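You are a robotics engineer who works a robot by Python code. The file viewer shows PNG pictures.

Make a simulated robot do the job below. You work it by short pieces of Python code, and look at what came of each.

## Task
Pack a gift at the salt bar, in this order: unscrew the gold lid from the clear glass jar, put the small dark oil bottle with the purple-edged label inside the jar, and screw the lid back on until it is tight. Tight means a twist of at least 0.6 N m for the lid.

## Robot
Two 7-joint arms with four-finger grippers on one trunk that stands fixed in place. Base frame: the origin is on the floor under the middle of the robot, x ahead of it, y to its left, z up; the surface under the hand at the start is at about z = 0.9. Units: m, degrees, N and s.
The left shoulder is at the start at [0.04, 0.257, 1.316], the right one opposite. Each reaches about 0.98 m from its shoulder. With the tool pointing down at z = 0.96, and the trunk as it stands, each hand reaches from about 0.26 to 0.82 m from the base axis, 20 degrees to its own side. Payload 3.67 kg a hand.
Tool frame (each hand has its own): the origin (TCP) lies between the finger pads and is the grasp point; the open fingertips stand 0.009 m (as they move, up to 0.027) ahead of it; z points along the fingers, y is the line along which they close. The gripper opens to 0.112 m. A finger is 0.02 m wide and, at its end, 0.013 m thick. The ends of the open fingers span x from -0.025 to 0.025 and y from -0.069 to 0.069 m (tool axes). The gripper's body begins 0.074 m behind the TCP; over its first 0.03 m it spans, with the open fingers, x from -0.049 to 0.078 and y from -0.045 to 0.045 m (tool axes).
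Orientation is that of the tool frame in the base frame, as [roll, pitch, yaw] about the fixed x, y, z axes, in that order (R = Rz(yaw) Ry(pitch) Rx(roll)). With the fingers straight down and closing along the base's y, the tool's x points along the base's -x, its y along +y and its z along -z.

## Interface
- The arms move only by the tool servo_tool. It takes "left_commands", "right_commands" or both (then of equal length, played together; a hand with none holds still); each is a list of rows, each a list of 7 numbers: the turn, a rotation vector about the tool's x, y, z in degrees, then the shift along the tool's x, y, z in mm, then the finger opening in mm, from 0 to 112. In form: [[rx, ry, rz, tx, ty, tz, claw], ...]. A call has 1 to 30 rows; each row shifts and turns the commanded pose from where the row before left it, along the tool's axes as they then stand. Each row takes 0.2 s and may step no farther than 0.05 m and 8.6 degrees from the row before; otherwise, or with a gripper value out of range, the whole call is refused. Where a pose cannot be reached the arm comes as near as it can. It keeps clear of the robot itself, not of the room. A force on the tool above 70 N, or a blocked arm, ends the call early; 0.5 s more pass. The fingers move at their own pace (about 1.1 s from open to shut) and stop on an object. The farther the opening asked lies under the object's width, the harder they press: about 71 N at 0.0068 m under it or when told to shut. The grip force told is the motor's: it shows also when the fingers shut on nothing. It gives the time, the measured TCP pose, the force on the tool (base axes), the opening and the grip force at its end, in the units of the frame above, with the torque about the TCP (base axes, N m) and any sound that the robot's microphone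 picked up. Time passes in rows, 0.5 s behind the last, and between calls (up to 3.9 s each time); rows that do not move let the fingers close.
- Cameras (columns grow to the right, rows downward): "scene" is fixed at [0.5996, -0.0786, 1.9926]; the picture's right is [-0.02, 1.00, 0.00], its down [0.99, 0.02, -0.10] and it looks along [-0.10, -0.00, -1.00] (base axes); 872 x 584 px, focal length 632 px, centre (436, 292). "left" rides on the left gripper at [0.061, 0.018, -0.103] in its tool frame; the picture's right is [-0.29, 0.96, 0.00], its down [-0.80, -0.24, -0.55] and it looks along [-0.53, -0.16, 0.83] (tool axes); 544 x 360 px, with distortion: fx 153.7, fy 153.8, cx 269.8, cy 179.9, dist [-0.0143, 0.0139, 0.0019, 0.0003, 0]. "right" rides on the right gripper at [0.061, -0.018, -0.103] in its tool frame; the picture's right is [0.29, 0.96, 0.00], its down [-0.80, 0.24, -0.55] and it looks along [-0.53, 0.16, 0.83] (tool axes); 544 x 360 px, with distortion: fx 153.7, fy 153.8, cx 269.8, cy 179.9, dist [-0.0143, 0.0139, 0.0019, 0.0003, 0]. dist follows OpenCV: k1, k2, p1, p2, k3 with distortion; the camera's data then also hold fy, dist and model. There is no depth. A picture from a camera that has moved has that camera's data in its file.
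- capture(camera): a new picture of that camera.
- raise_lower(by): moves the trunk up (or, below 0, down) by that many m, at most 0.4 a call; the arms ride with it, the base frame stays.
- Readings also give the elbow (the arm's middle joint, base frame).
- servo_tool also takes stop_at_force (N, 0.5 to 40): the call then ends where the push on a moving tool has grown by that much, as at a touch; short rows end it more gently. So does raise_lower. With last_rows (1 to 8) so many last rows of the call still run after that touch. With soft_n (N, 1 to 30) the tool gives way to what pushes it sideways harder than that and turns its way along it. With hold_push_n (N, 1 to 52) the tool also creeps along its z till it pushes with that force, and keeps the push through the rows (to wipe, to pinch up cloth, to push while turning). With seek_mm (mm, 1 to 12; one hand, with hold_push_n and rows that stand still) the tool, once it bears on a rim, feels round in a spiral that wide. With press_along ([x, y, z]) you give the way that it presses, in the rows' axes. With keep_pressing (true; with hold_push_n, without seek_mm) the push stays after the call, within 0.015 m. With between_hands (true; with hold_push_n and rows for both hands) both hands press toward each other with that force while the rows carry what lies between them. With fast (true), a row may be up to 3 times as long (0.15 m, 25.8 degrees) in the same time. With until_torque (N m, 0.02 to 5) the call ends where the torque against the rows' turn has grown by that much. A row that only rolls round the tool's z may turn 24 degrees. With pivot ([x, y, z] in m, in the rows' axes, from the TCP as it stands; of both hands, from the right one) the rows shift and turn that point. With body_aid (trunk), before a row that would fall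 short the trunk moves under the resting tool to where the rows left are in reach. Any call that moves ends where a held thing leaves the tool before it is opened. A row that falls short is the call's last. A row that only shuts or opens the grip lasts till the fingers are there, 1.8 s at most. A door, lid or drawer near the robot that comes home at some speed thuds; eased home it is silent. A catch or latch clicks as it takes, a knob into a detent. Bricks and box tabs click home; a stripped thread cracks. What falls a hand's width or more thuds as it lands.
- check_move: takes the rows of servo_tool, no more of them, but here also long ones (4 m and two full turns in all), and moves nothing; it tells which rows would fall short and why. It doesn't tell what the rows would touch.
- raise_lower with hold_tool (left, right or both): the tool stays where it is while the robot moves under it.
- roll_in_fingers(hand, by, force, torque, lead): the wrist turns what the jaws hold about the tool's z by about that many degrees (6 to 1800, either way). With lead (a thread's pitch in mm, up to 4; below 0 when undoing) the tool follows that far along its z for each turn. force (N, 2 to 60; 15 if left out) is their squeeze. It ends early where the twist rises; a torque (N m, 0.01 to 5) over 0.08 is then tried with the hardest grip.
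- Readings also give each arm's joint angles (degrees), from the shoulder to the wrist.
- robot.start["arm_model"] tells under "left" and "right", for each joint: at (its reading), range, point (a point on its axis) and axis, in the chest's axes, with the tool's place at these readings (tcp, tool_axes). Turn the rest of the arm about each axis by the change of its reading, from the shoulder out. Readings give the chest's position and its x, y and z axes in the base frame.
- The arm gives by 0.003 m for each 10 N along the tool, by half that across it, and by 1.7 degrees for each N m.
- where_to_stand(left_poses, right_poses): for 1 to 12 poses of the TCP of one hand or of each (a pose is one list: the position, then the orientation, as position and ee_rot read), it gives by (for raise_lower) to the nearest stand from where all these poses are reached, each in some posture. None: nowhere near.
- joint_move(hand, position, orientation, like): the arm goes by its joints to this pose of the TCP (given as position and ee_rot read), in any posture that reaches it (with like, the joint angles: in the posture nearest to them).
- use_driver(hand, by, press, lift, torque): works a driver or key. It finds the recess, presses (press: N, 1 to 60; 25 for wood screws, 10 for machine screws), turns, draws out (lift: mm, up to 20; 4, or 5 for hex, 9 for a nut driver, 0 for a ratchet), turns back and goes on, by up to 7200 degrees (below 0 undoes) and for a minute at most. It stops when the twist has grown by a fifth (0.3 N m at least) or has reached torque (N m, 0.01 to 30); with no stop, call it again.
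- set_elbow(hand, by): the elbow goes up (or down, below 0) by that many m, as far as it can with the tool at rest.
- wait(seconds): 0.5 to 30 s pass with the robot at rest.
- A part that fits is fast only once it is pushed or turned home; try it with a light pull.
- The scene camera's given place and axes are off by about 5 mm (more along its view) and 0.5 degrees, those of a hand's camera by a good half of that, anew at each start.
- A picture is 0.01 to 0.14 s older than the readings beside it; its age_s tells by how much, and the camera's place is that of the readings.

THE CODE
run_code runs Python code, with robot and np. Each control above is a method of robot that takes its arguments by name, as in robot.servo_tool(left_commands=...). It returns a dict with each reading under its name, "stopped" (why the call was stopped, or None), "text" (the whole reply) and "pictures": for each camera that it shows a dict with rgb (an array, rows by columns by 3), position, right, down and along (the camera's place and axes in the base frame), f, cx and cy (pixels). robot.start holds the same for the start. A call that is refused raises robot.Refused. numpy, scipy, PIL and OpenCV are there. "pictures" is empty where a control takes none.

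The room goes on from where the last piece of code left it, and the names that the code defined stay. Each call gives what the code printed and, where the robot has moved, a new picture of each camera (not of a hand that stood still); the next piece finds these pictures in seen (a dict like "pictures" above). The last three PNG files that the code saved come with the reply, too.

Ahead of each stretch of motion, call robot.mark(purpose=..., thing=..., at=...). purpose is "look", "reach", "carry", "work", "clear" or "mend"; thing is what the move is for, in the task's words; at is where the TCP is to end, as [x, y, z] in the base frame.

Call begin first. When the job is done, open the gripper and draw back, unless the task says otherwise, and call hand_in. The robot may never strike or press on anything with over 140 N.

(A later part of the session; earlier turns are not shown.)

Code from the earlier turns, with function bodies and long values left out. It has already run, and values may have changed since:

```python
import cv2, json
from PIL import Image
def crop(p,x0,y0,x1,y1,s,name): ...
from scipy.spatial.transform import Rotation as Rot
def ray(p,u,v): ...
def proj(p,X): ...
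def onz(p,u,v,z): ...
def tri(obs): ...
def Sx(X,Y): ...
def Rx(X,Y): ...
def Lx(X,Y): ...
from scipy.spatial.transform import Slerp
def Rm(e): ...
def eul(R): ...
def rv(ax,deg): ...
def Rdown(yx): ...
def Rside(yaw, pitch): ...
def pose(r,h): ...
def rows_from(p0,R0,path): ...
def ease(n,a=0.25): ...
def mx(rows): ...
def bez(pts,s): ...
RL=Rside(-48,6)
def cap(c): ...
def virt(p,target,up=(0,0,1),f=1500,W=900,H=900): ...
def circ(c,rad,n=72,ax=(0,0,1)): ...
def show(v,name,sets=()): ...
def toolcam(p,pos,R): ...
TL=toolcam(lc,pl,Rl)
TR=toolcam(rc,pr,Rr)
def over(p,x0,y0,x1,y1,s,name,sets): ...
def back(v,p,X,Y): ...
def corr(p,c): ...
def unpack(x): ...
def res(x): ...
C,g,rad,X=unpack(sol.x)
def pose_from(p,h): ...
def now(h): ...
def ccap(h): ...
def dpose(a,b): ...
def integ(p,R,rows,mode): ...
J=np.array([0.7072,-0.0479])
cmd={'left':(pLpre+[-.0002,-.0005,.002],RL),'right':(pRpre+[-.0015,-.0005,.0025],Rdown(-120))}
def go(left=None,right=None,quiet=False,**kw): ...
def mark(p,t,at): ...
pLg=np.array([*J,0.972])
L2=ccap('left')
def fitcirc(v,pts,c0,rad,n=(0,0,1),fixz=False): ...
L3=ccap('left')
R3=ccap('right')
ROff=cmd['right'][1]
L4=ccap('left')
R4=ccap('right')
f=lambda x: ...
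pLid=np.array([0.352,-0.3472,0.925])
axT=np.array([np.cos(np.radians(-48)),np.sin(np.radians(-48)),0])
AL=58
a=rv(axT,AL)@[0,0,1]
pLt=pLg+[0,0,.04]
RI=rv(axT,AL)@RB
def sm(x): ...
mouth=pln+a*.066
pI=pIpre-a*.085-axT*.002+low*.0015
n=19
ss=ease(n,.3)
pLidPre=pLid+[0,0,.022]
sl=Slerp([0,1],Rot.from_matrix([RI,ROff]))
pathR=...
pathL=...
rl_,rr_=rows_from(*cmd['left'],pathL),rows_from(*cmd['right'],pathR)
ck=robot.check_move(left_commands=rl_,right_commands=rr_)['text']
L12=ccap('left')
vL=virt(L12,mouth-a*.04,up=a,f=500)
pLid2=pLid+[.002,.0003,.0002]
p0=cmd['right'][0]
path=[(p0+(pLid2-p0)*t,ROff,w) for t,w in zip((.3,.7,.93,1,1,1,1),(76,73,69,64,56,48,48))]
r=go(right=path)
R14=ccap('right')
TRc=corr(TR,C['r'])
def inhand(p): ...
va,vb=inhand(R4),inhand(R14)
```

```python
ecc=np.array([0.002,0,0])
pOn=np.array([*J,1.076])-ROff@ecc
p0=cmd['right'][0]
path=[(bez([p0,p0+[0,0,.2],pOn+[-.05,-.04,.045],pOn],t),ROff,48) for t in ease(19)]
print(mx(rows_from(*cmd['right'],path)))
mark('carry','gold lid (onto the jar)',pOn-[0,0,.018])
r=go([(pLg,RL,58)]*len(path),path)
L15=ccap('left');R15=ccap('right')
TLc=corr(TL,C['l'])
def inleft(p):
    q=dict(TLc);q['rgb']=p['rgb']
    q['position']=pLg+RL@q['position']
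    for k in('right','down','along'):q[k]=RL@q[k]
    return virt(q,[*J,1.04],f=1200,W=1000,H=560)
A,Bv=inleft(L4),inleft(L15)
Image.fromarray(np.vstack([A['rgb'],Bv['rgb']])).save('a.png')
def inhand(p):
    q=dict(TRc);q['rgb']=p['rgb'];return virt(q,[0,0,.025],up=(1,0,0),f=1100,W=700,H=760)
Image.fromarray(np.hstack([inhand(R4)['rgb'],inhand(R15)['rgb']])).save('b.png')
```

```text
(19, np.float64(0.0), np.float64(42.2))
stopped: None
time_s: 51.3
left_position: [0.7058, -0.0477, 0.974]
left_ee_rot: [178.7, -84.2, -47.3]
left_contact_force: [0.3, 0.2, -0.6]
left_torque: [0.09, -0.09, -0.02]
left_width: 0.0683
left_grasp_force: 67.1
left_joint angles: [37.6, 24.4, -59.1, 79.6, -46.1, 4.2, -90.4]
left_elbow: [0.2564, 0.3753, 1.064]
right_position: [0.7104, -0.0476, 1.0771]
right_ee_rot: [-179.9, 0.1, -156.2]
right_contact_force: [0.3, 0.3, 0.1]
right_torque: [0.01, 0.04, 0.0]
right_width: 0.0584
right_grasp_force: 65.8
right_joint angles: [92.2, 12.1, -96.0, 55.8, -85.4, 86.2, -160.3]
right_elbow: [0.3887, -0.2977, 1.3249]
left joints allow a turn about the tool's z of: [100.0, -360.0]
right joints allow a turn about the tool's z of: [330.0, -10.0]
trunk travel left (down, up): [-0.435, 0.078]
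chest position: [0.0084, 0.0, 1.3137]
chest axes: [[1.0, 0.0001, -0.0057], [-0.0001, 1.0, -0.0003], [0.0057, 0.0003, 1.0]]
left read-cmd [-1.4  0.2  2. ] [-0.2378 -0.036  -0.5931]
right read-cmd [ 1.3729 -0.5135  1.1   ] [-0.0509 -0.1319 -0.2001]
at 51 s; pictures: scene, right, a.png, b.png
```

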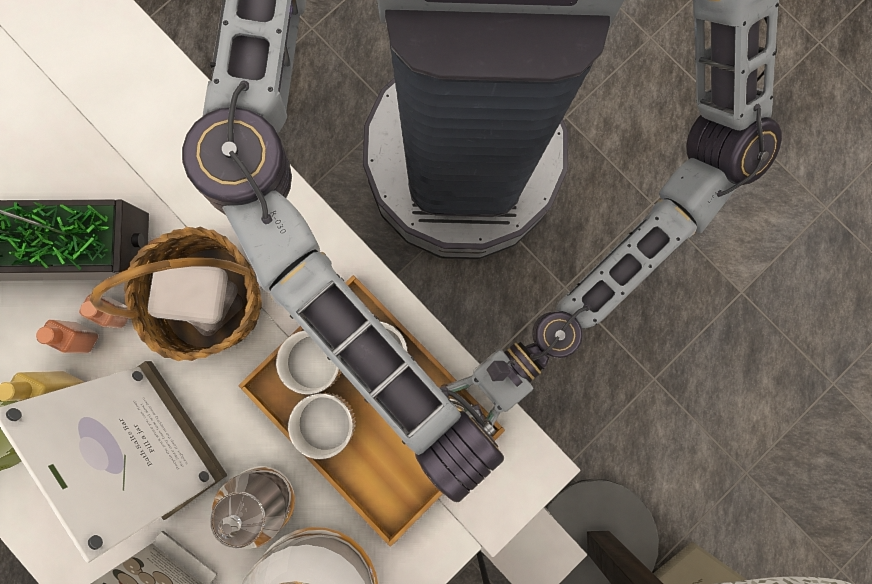

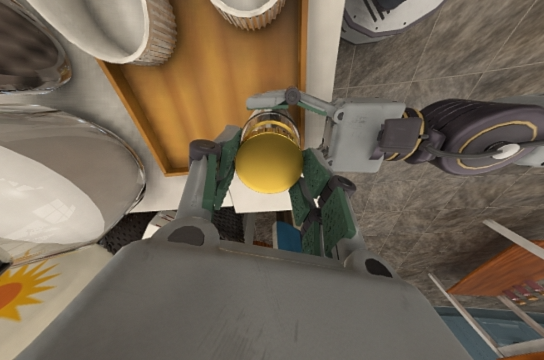

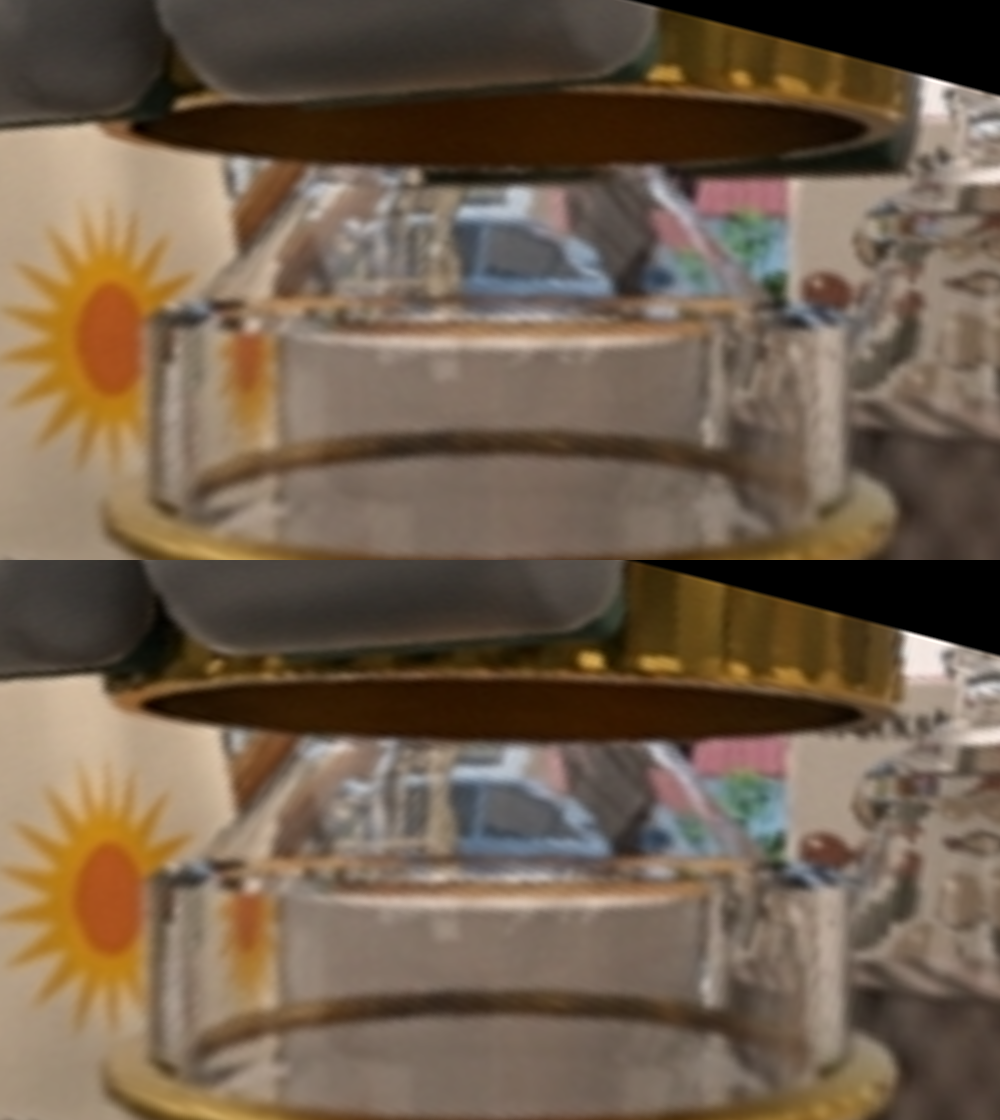

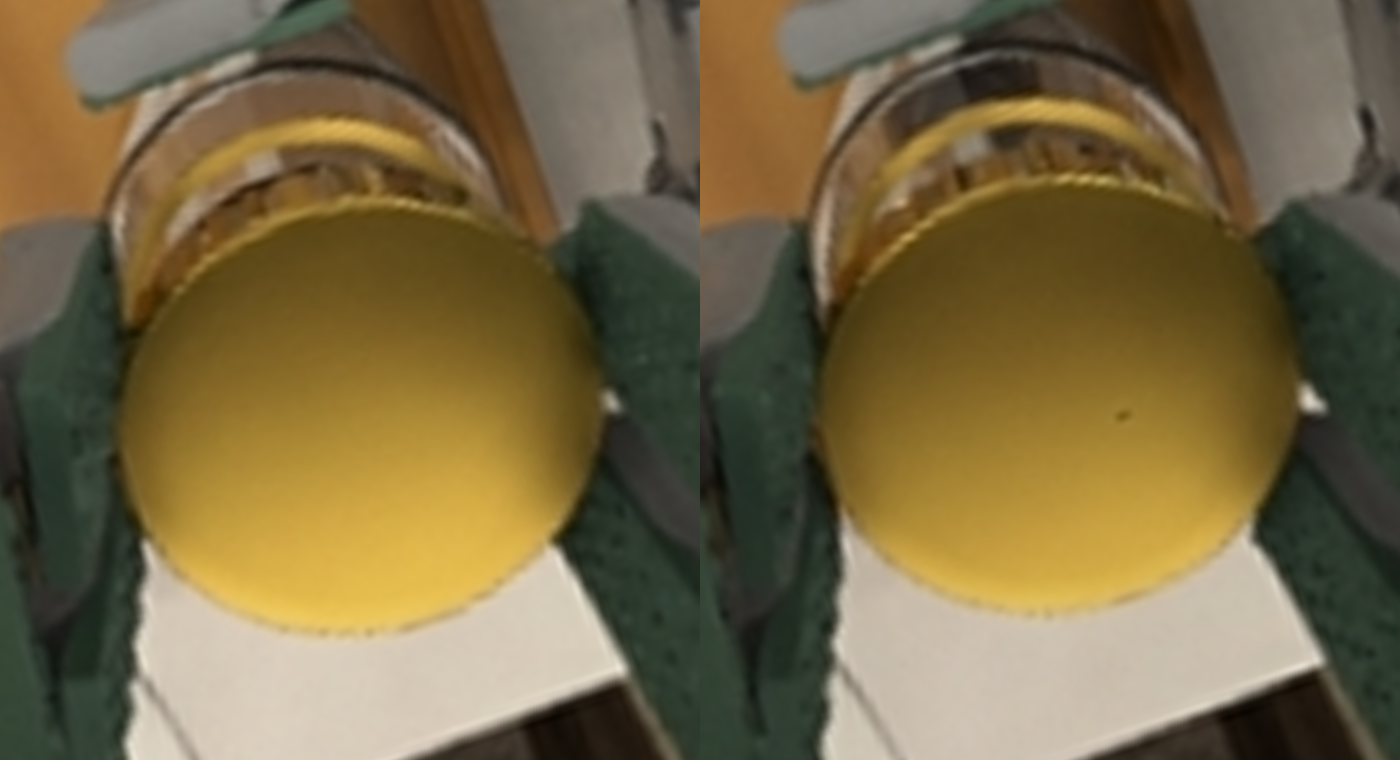

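```python
p0=cmd['right'][0];dxy=np.array([-.001,.0012,0])
zs=(.002,.006,.010,.0135,.016,.0175,.0185,.0195,.0205,.0215,.0225)
path=[(p0+dxy-[0,0,z],ROff,48) for z in zs]
mark('carry','gold lid (onto the jar)',p0+dxy-[0,0,.019])
r=go(right=path,stop_at_force=4)
L16=ccap('left')
Image.fromarray(np.vstack([inleft(L3)['rgb'],inleft(L16)['rgb']])).save('a.png')
print(now('right')[0],now('left')[0])
```

```text
stopped: stopped in row 5 (right hand): the force on the tool changed by as much as was asked; the commanded pose now lies on the row's line, as far along as the tool got
time_s: 52.8
left_position: [0.7056, -0.0477, 0.974]
left_ee_rot: [178.3, -84.0, -46.8]
left_contact_force: [0.9, 0.0, -1.0]
left_torque: [0.0, -0.03, 0.03]
left_width: 0.0683
left_grasp_force: 67.1
left_joint angles: [37.6, 24.4, -59.1, 79.6, -46.1, 4.3, -90.4]
left_elbow: [0.2564, 0.3753, 1.064]
right_position: [0.708, -0.0473, 1.0652]
right_ee_rot: [-179.9, 0.1, -156.2]
right_contact_force: [-0.8, -0.5, 0.6]
right_torque: [-0.04, 0.0, 0.03]
right_width: 0.0584
right_grasp_force: 65.7
right_joint angles: [91.3, 12.1, -96.3, 56.1, -85.8, 85.4, -160.1]
right_elbow: [0.3905, -0.3011, 1.3208]
right joints allow a turn about the tool's z of: [330.0, -10.0]
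trunk travel left (down, up): [-0.435, 0.078]
chest position: [0.0084, 0.0, 1.3137]
chest axes: [[1.0, 0.0, -0.0056], [0.0, 1.0, -0.0002], [0.0056, 0.0002, 1.0]]
stopped in row 5 (right hand): the force on the tool changed by as much as was asked; the commanded pose now lies on the row's line, as far along as the tool got
left read-cmd [-1.6  0.2  2. ] [-0.1203  0.1308 -0.4907]
right read-cmd [-0.0271 -1.4135 11.7   ] [-0.0509 -0.1319 -0.2001]
[ 0.7084 -0.045   1.0656] [ 0.7079 -0.0478  0.9734]
at 53 s; pictures: scene, right, a.png
```

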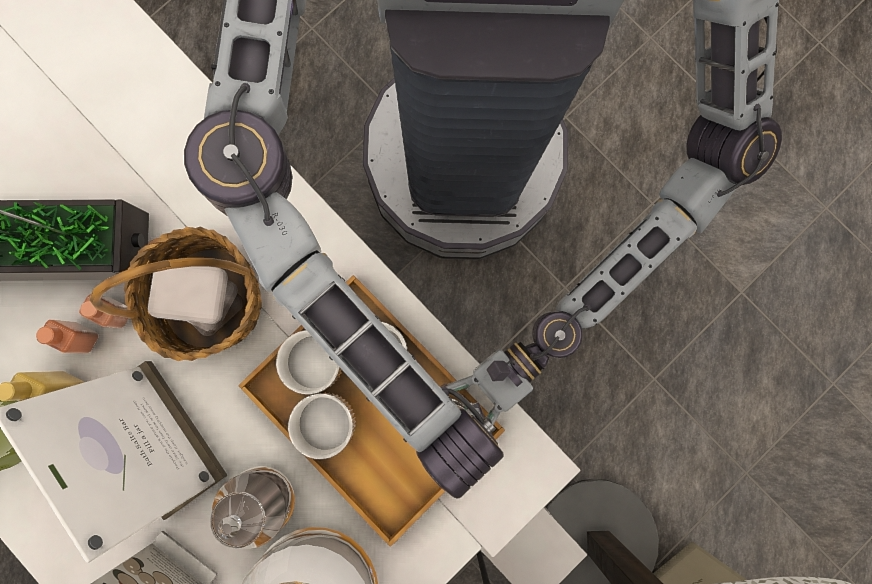

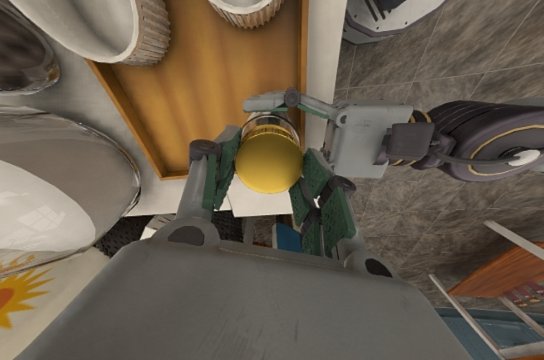

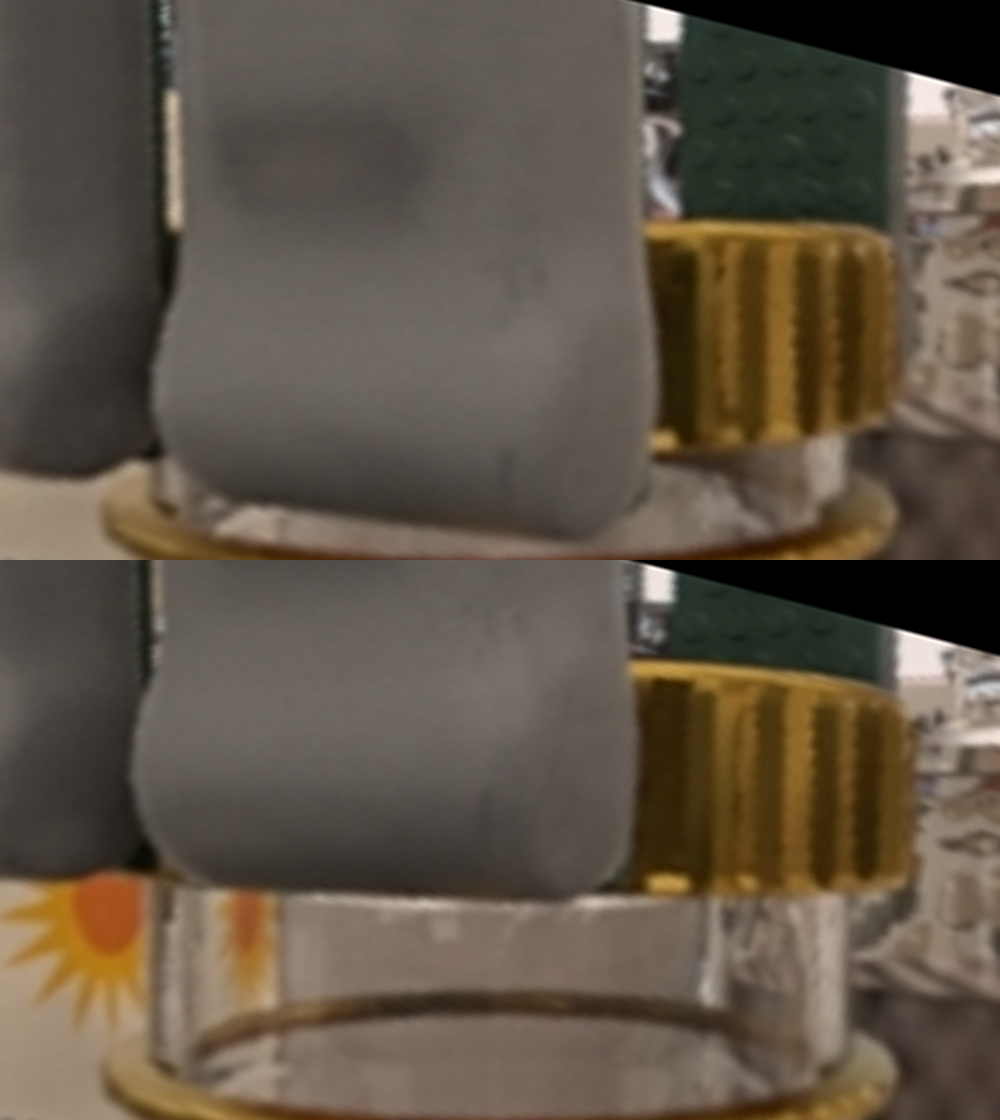

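```python
R16=ccap('right')
def ortho(p,z,half=.04,s=10000):
    q=dict(TRc);n=int(2*half*s);U,V=np.meshgrid(np.arange(n),np.arange(n))
    X=np.c_[(half-V.ravel()/s),(U.ravel()/s-half),np.full(n*n,z)]
    uv=proj(q,X).reshape(n,n,2).astype(np.float32)-.5
    im=cv2.remap(p['rgb'],uv[...,0],uv[...,1],cv2.INTER_CUBIC)
    return im
def dots(im,rad,c=(0,0)):
    im=im.copy()
    for t in np.linspace(0,2*np.pi,90): cv2.circle(im,(int(round(400+c[1]*10+rad*10*np.cos(t))),int(round(400-c[0]*10+rad*10*np.sin(t)))),1,(255,0,0),-1)
    return im
zl3=.0125;zr3=zl3+.0028+.0155
zl16=zl3+.0019;zr16=zl16+.0028+.0155+.0071
Image.fromarray(np.hstack([dots(ortho(R3,zl3),29.5),dots(ortho(R16,zl16),29.5)])).save('a.png')
Image.fromarray(np.vstack([dots(ortho(R3,zr3),29.3)[:400],dots(ortho(R4,zr3+.02),29.3)[:400],dots(ortho(R16,zr16),29.3)[:400]])).save('b.png')
```

```text
at 53 s; pictures: a.png, b.png
```

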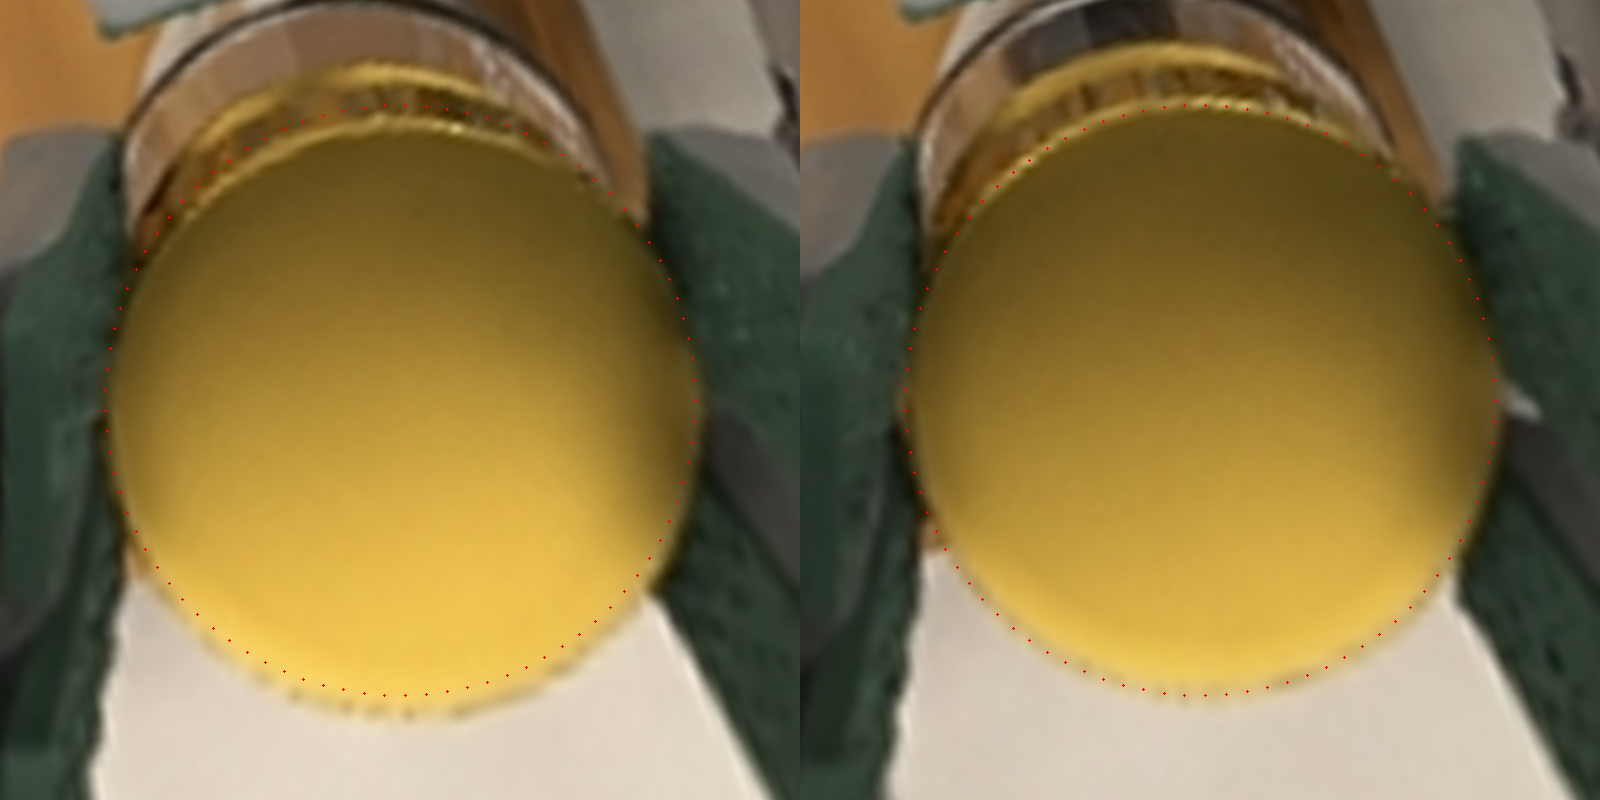

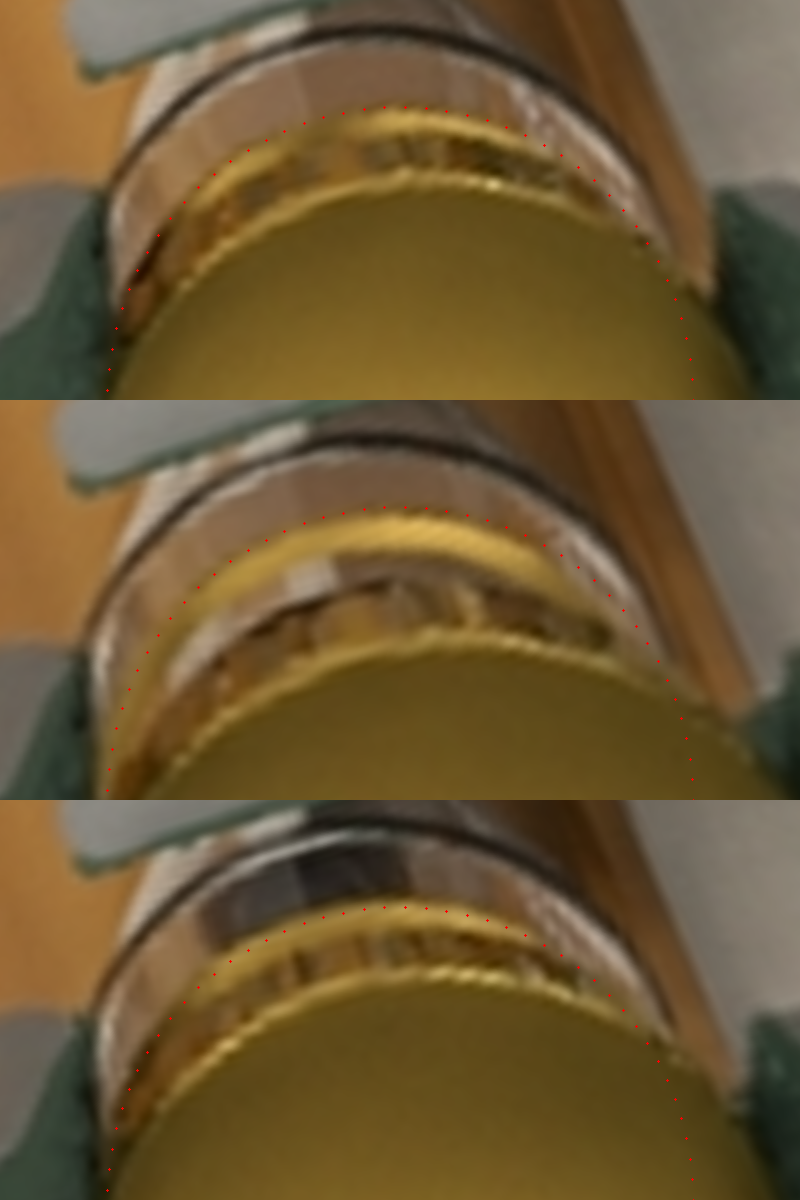

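```python
p0=cmd['right'][0].copy();p0[2]=1.0642;cmd['right']=(p0,ROff)
d=ROff@[-.0011,-.0001,0]
path=[(p0+d+[0,0,.0003],ROff,48),(p0+d,ROff,48)]+[(p0+d-[0,0,z],ROff,48) for z in(.001,.0025,.004,.0055,.007,.008,.009,.010,.011)]
mark('work','gold lid (seat on the neck)',p0+d-[0,0,.0075])
r=go(right=path,stop_at_force=5)
L17=ccap('left')
Image.fromarray(np.vstack([inleft(L3)['rgb'],inleft(L17)['rgb']])).save('a.png')
print(now('right')[0],now('left')[0])
```

```text
stopped: stopped in row 6 (right hand): the force on the tool changed by as much as was asked; the commanded pose now lies on the row's line, as far along as the tool got
time_s: 54.5
left_position: [0.7058, -0.0477, 0.974]
left_ee_rot: [178.1, -84.1, -46.5]
left_contact_force: [0.4, -0.2, -0.6]
left_torque: [0.02, -0.07, 0.02]
left_width: 0.0683
left_grasp_force: 67.4
left_joint angles: [37.6, 24.5, -59.2, 79.6, -46.0, 4.2, -90.3]
left_elbow: [0.2551, 0.3783, 1.0623]
right_position: [0.7086, -0.0465, 1.0641]
right_ee_rot: [180.0, 0.1, -156.2]
right_contact_force: [0.1, 0.4, 0.0]
right_torque: [0.03, 0.06, 0.0]
right_width: 0.0584
right_grasp_force: 65.8
right_joint angles: [91.2, 11.8, -96.3, 55.6, -85.9, 85.4, -160.3]
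right_elbow: [0.3917, -0.296, 1.3234]
right joints allow a turn about the tool's z of: [330.0, -10.0]
trunk travel left (down, up): [-0.435, 0.078]
chest position: [0.0084, -0.0002, 1.3137]
chest axes: [[1.0, 0.0, -0.0056], [0.0, 1.0, -0.0001], [0.0056, 0.0001, 1.0]]
stopped in row 6 (right hand): the force on the tool changed by as much as was asked; the commanded pose now lies on the row's line, as far along as the tool got
left read-cmd [-1.4  0.2  2. ] [-0.2071  0.0768 -0.3898]
right read-cmd [-0.4727 -0.9695 10.9   ] [ 0.0405 -0.0914 -0.2   ]
[ 0.7091 -0.0463  1.0648] [ 0.7081 -0.0477  0.9734]
at 55 s; pictures: scene, a.png
```

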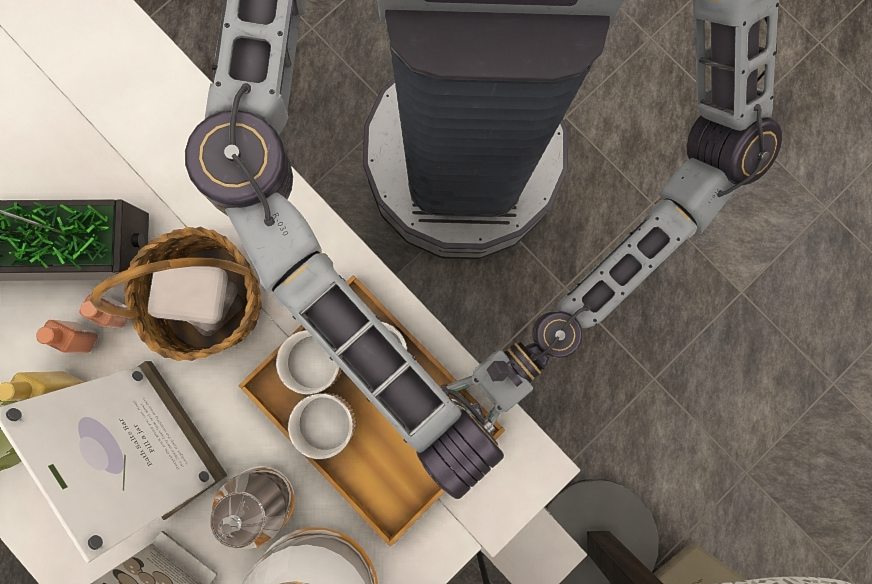

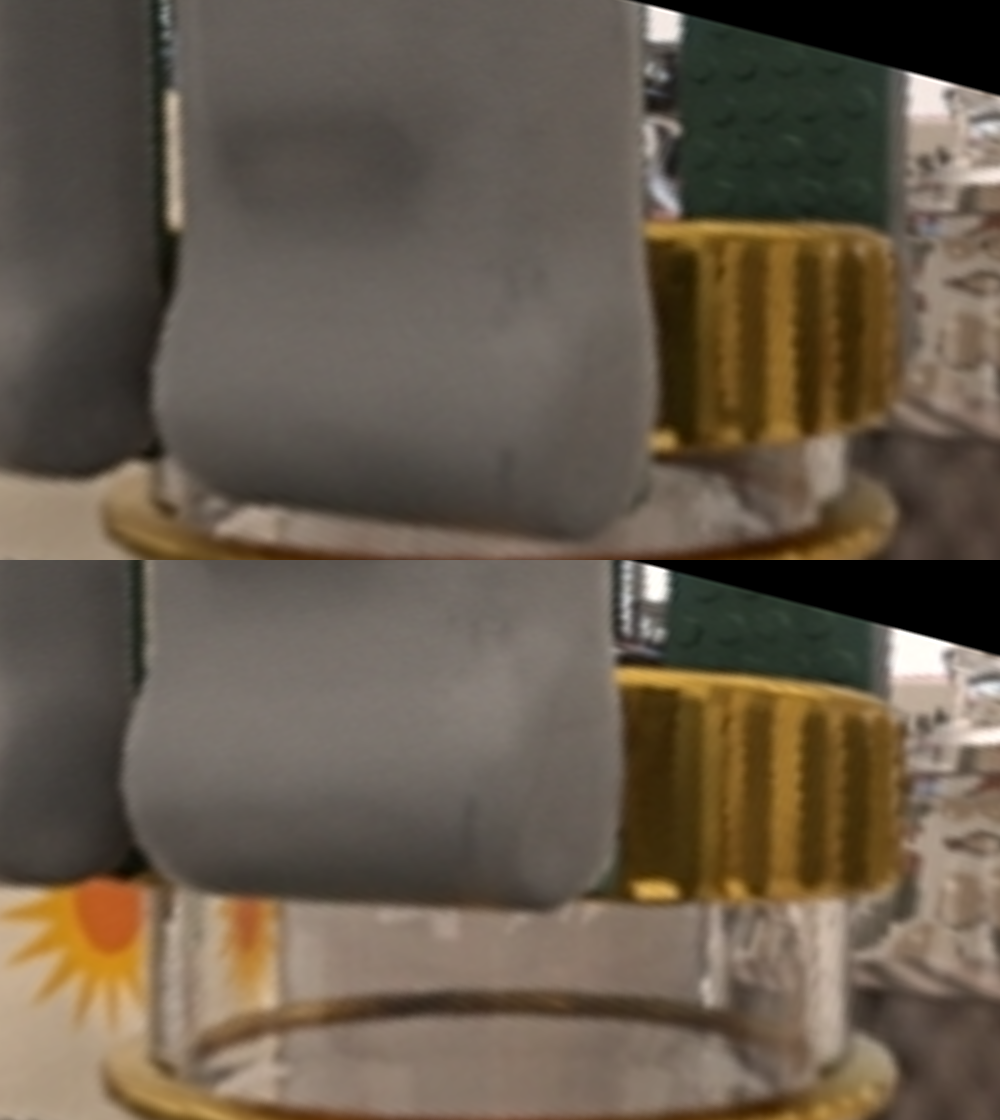

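```python
R17=ccap('right')
p0=cmd['right'][0].copy();p0[2]=1.0636;cmd['right']=(p0,ROff)
mark('work','gold lid (seat on the neck)',p0-[0,0,.007])
r=go(right=[(p0,ROff,48)]*3,hold_push_n=9,seek_mm=2.5)
L18=ccap('left');R18=ccap('right')
Image.fromarray(np.vstack([inleft(L3)['rgb'],inleft(L18)['rgb']])).save('a.png')
print(now('right')[0],now('left')[0])
Image.fromarray(np.hstack([dots(ortho(R17,zl16),29.5),dots(ortho(R18,zl16),29.5)])).save('b.png')
```

```text
stopped: None
time_s: 72.0
left_position: [0.7077, -0.0449, 0.9731]
left_ee_rot: [178.7, -84.0, -46.9]
left_contact_force: [2.0, 2.1, -2.2]
left_mean force: [0.87, 1.96, -1.01]
left_torque: [-0.13, -0.23, 0.02]
left_width: 0.0683
left_grasp_force: 66.9
left_joint angles: [37.8, 24.7, -59.4, 79.6, -46.1, 4.0, -90.1]
left_elbow: [0.257, 0.3762, 1.0643]
right_position: [0.7098, -0.0453, 1.0596]
right_ee_rot: [-179.6, 0.0, -156.7]
right_contact_force: [0.9, -2.9, 6.5]
right_mean force: [-0.51, -1.75, 7.71]
right_torque: [-0.14, -0.01, 0.04]
right_width: 0.0584
right_grasp_force: 65.2
right_joint angles: [90.4, 11.3, -95.9, 54.8, -86.8, 85.4, -159.8]
right_elbow: [0.39, -0.2941, 1.3128]
right joints allow a turn about the tool's z of: [330.0, -10.0]
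the right tool went since the first touch: [0.0005, 0.0011, 0.0001]
trunk travel left (down, up): [-0.435, 0.078]
chest position: [0.0063, 0.0018, 1.3134]
chest axes: [[1.0, 0.0001, -0.0049], [-0.0001, 1.0, -0.0003], [0.0049, 0.0003, 1.0]]
left read-cmd [0.5 3.  1.1] [-0.0919  0.1001 -0.1929]
right read-cmd [ 0.7273  0.2305 -4.    ] [-0.3664 -0.1605 -0.7   ]
[ 0.7106 -0.0436  1.0589] [ 0.7077 -0.0454  0.9738]
at 72 s; pictures: scene, right, a.png, b.png
```

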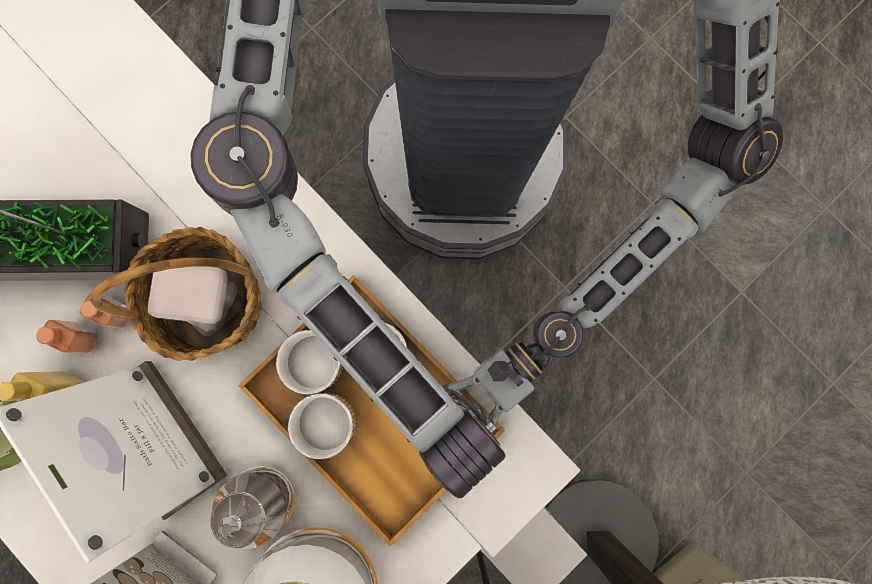

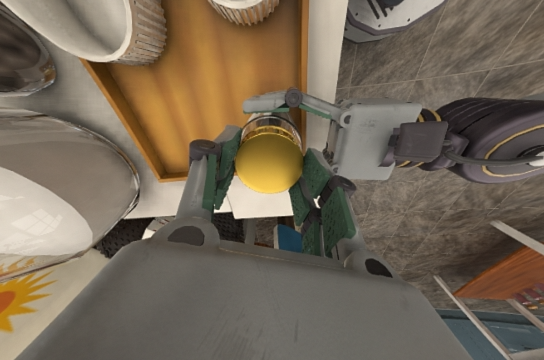

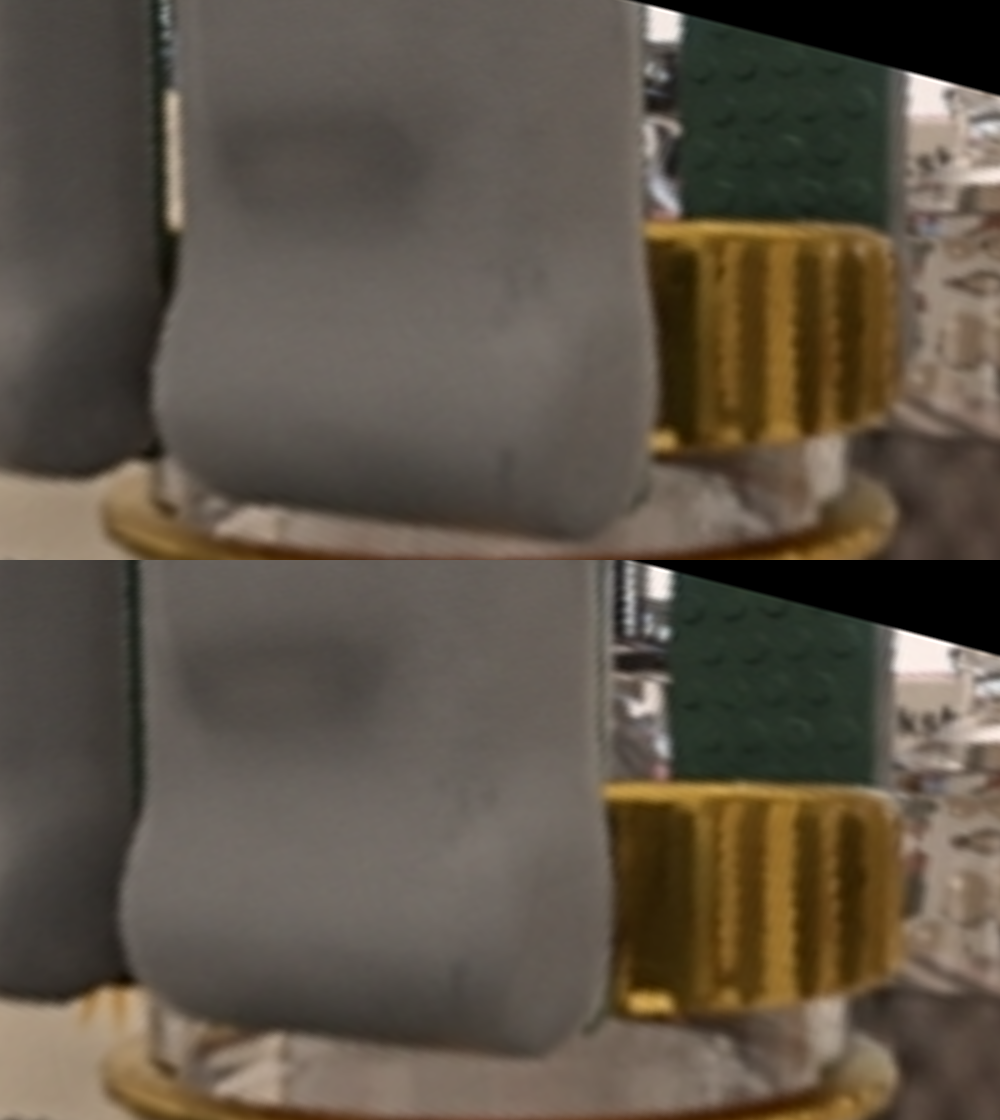

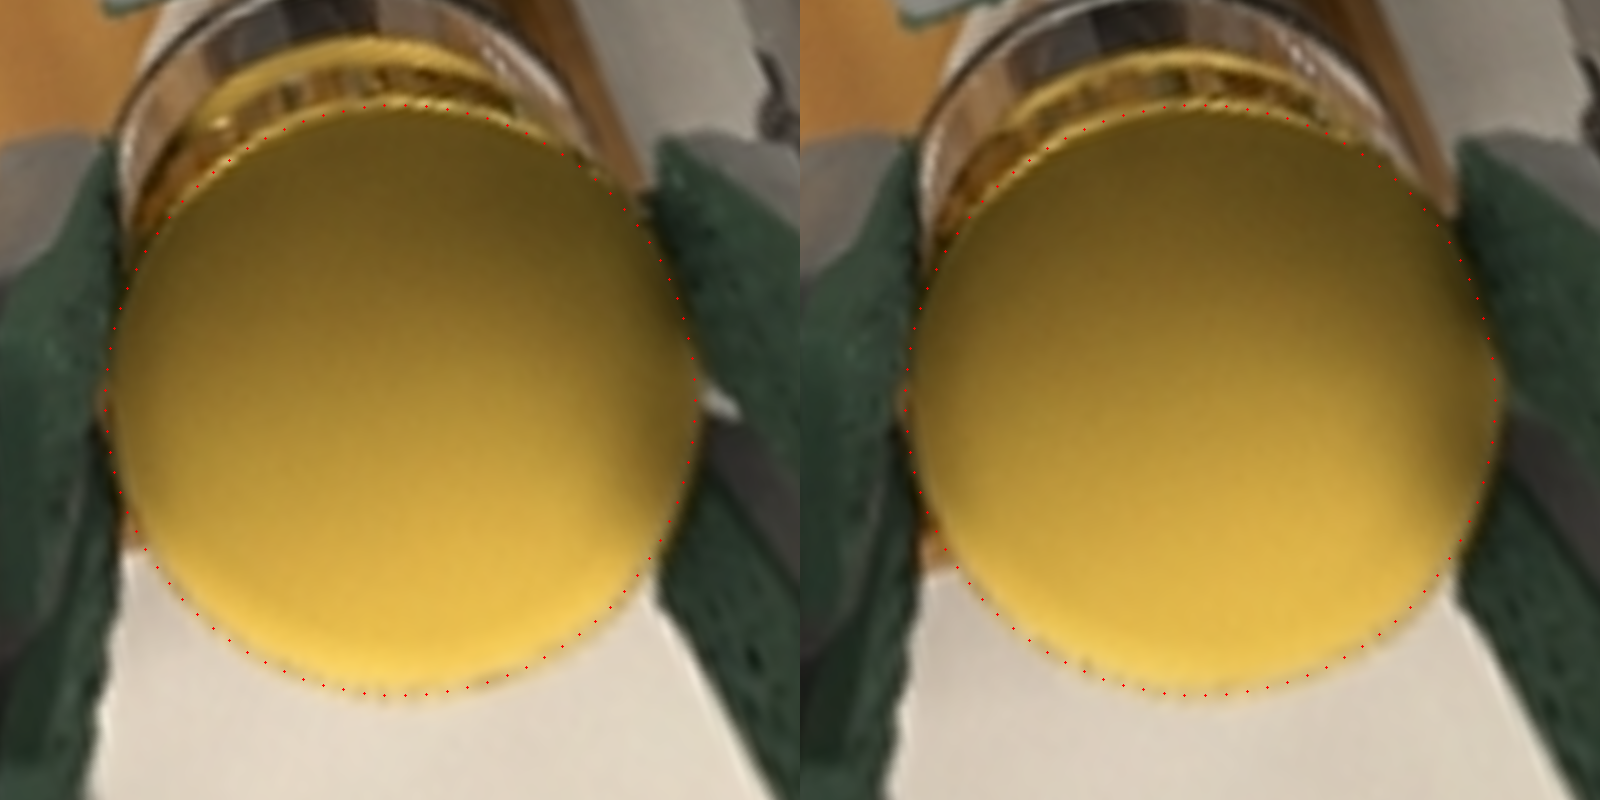

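```python
steps=[5,10,14]+[17]*11+[14,10,6,4]+[2.5]*12
mark('work','gold lid (screw on)',[*J,1.057])
r=robot.servo_tool(right_commands=[[0,0,s,0,0,0,48] for s in steps],hold_push_n=7,until_torque=0.7,pivot=[0.0016,0,0])
print(r['stopped']);print(r['text'])
L19=ccap('left')
Image.fromarray(np.vstack([inleft(L2)['rgb'],inleft(L19)['rgb']])).save('a.png')
```

```text
stopped in row 23 (right hand): the torque grew by the amount asked; the commanded pose is now the measured one
time_s: 78.9
left_position: [0.7067, -0.0455, 0.9737]
left_ee_rot: [176.4, -84.0, -45.8]
left_contact_force: [-0.2, 0.2, -1.1]
left_torque: [0.04, -0.08, 0.11]
left_width: 0.0683
left_grasp_force: 67.1
left_joint angles: [37.9, 24.6, -59.0, 79.1, -46.0, 5.6, -90.1]
left_elbow: [0.2577, 0.3758, 1.0658]
right_position: [0.7067, -0.0449, 1.0565]
right_ee_rot: [-179.9, 0.2, -54.6]
right_contact_force: [1.1, 0.4, 0.4]
right_torque: [0.03, -0.09, -0.11]
right_width: 0.0584
right_grasp_force: 64.9
right_joint angles: [91.1, 12.0, -97.4, 56.3, -85.3, 84.3, 98.6]
right_elbow: [0.3895, -0.299, 1.3179]
right joints allow a turn about the tool's z of: [70.0, -270.0]
trunk travel left (down, up): [-0.435, 0.078]
chest position: [0.007, 0.0008, 1.3146]
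chest axes: [[1.0, -0.0002, -0.0058], [0.0002, 1.0, -0.0002], [0.0058, 0.0002, 1.0]]
stopped in row 23 (right hand): the torque grew by the amount asked; the commanded pose is now the measured one
at 79 s; pictures: scene, right, a.png
```

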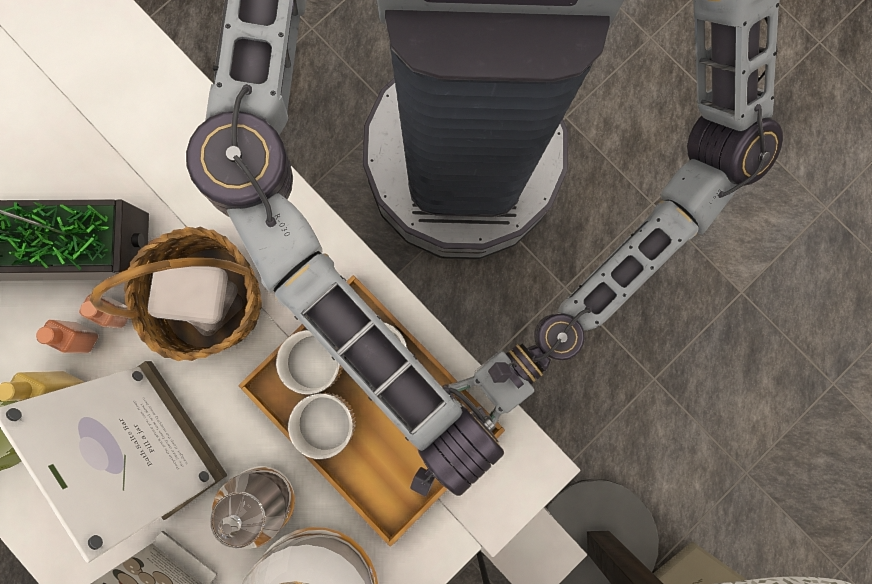

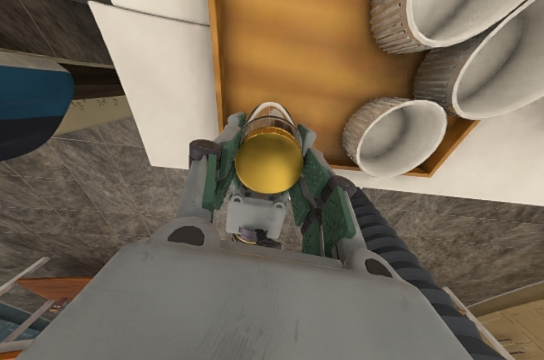

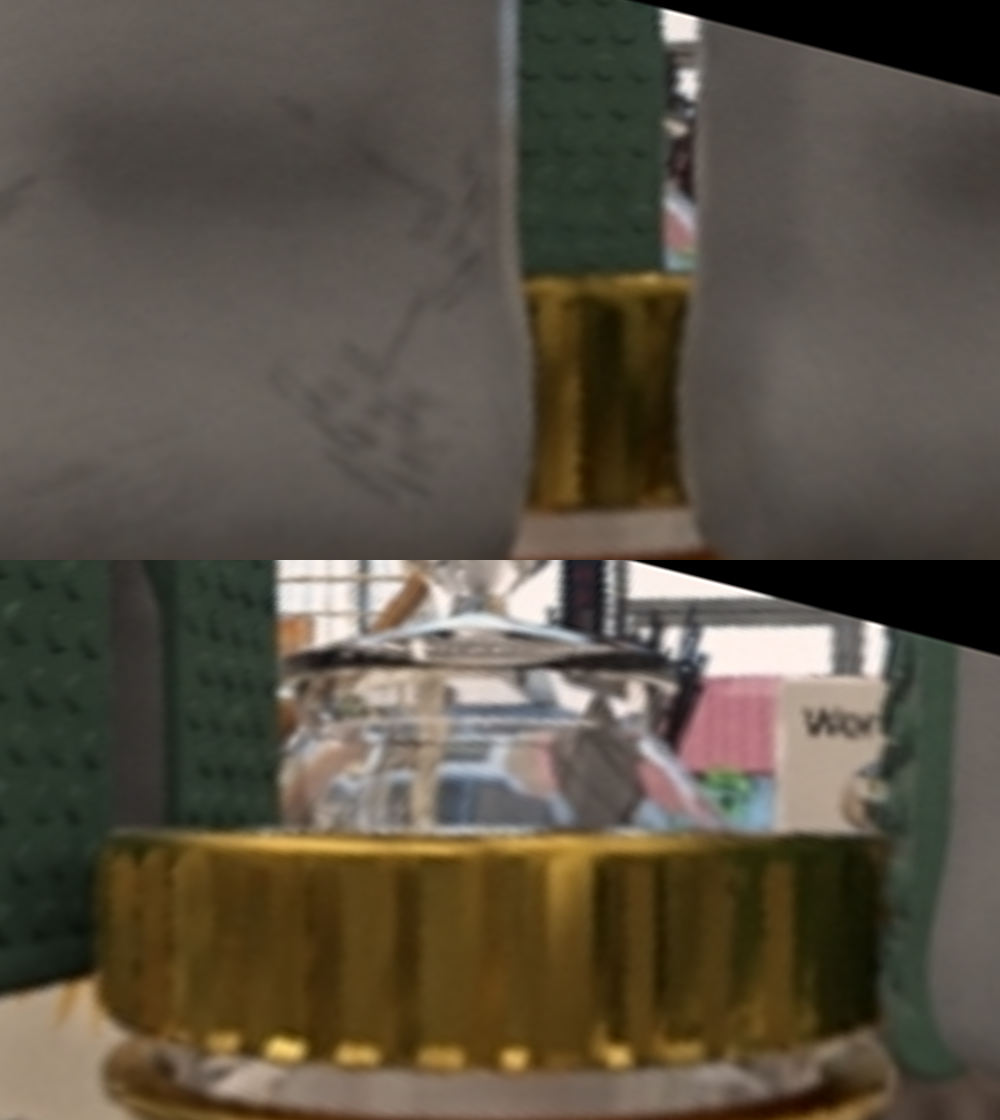

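```python
mark('work','gold lid (tighten)',[0.7067,-0.045,1.0565])
r=robot.servo_tool(right_commands=[[0,0,s,0,0,0,48] for s in (1.2,1.2,1,.8,0,0)],until_torque=1.25,pivot=[0.0016,0,0])
print(r['stopped']);print(r['text'])
L20=ccap('left')
Image.fromarray(np.vstack([inleft(L19)['rgb'],inleft(L20)['rgb']])).save('a.png')
```

```text
None
time_s: 80.9
left_position: [0.7062, -0.0451, 0.9738]
left_ee_rot: [174.7, -84.0, -44.9]
left_contact_force: [1.8, 0.6, -3.0]
left_mean force: [0.6, 0.5, -2.46]
left_torque: [-0.07, -0.03, -0.84]
left_width: 0.0683
left_grasp_force: 66.7
left_joint angles: [37.9, 24.6, -58.8, 78.9, -45.9, 6.7, -90.1]
left_elbow: [0.2532, 0.3781, 1.0634]
right_position: [0.7063, -0.0434, 1.0562]
right_ee_rot: [-180.0, 0.1, -57.5]
right_contact_force: [-0.1, -0.3, 3.4]
right_mean force: [-0.55, -0.79, 2.06]
right_torque: [0.03, -0.01, 0.83]
right_width: 0.0584
right_grasp_force: 65.2
right_joint angles: [91.0, 11.8, -97.4, 56.0, -85.2, 84.4, 101.3]
right_elbow: [0.389, -0.2961, 1.3218]
right joints allow a turn about the tool's z of: [70.0, -270.0]
trunk travel left (down, up): [-0.435, 0.078]
chest position: [0.0068, 0.0009, 1.3146]
chest axes: [[1.0, 0.0, -0.0057], [0.0, 1.0, -0.0003], [0.0057, 0.0003, 1.0]]
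at 81 s; pictures: scene, a.png
```

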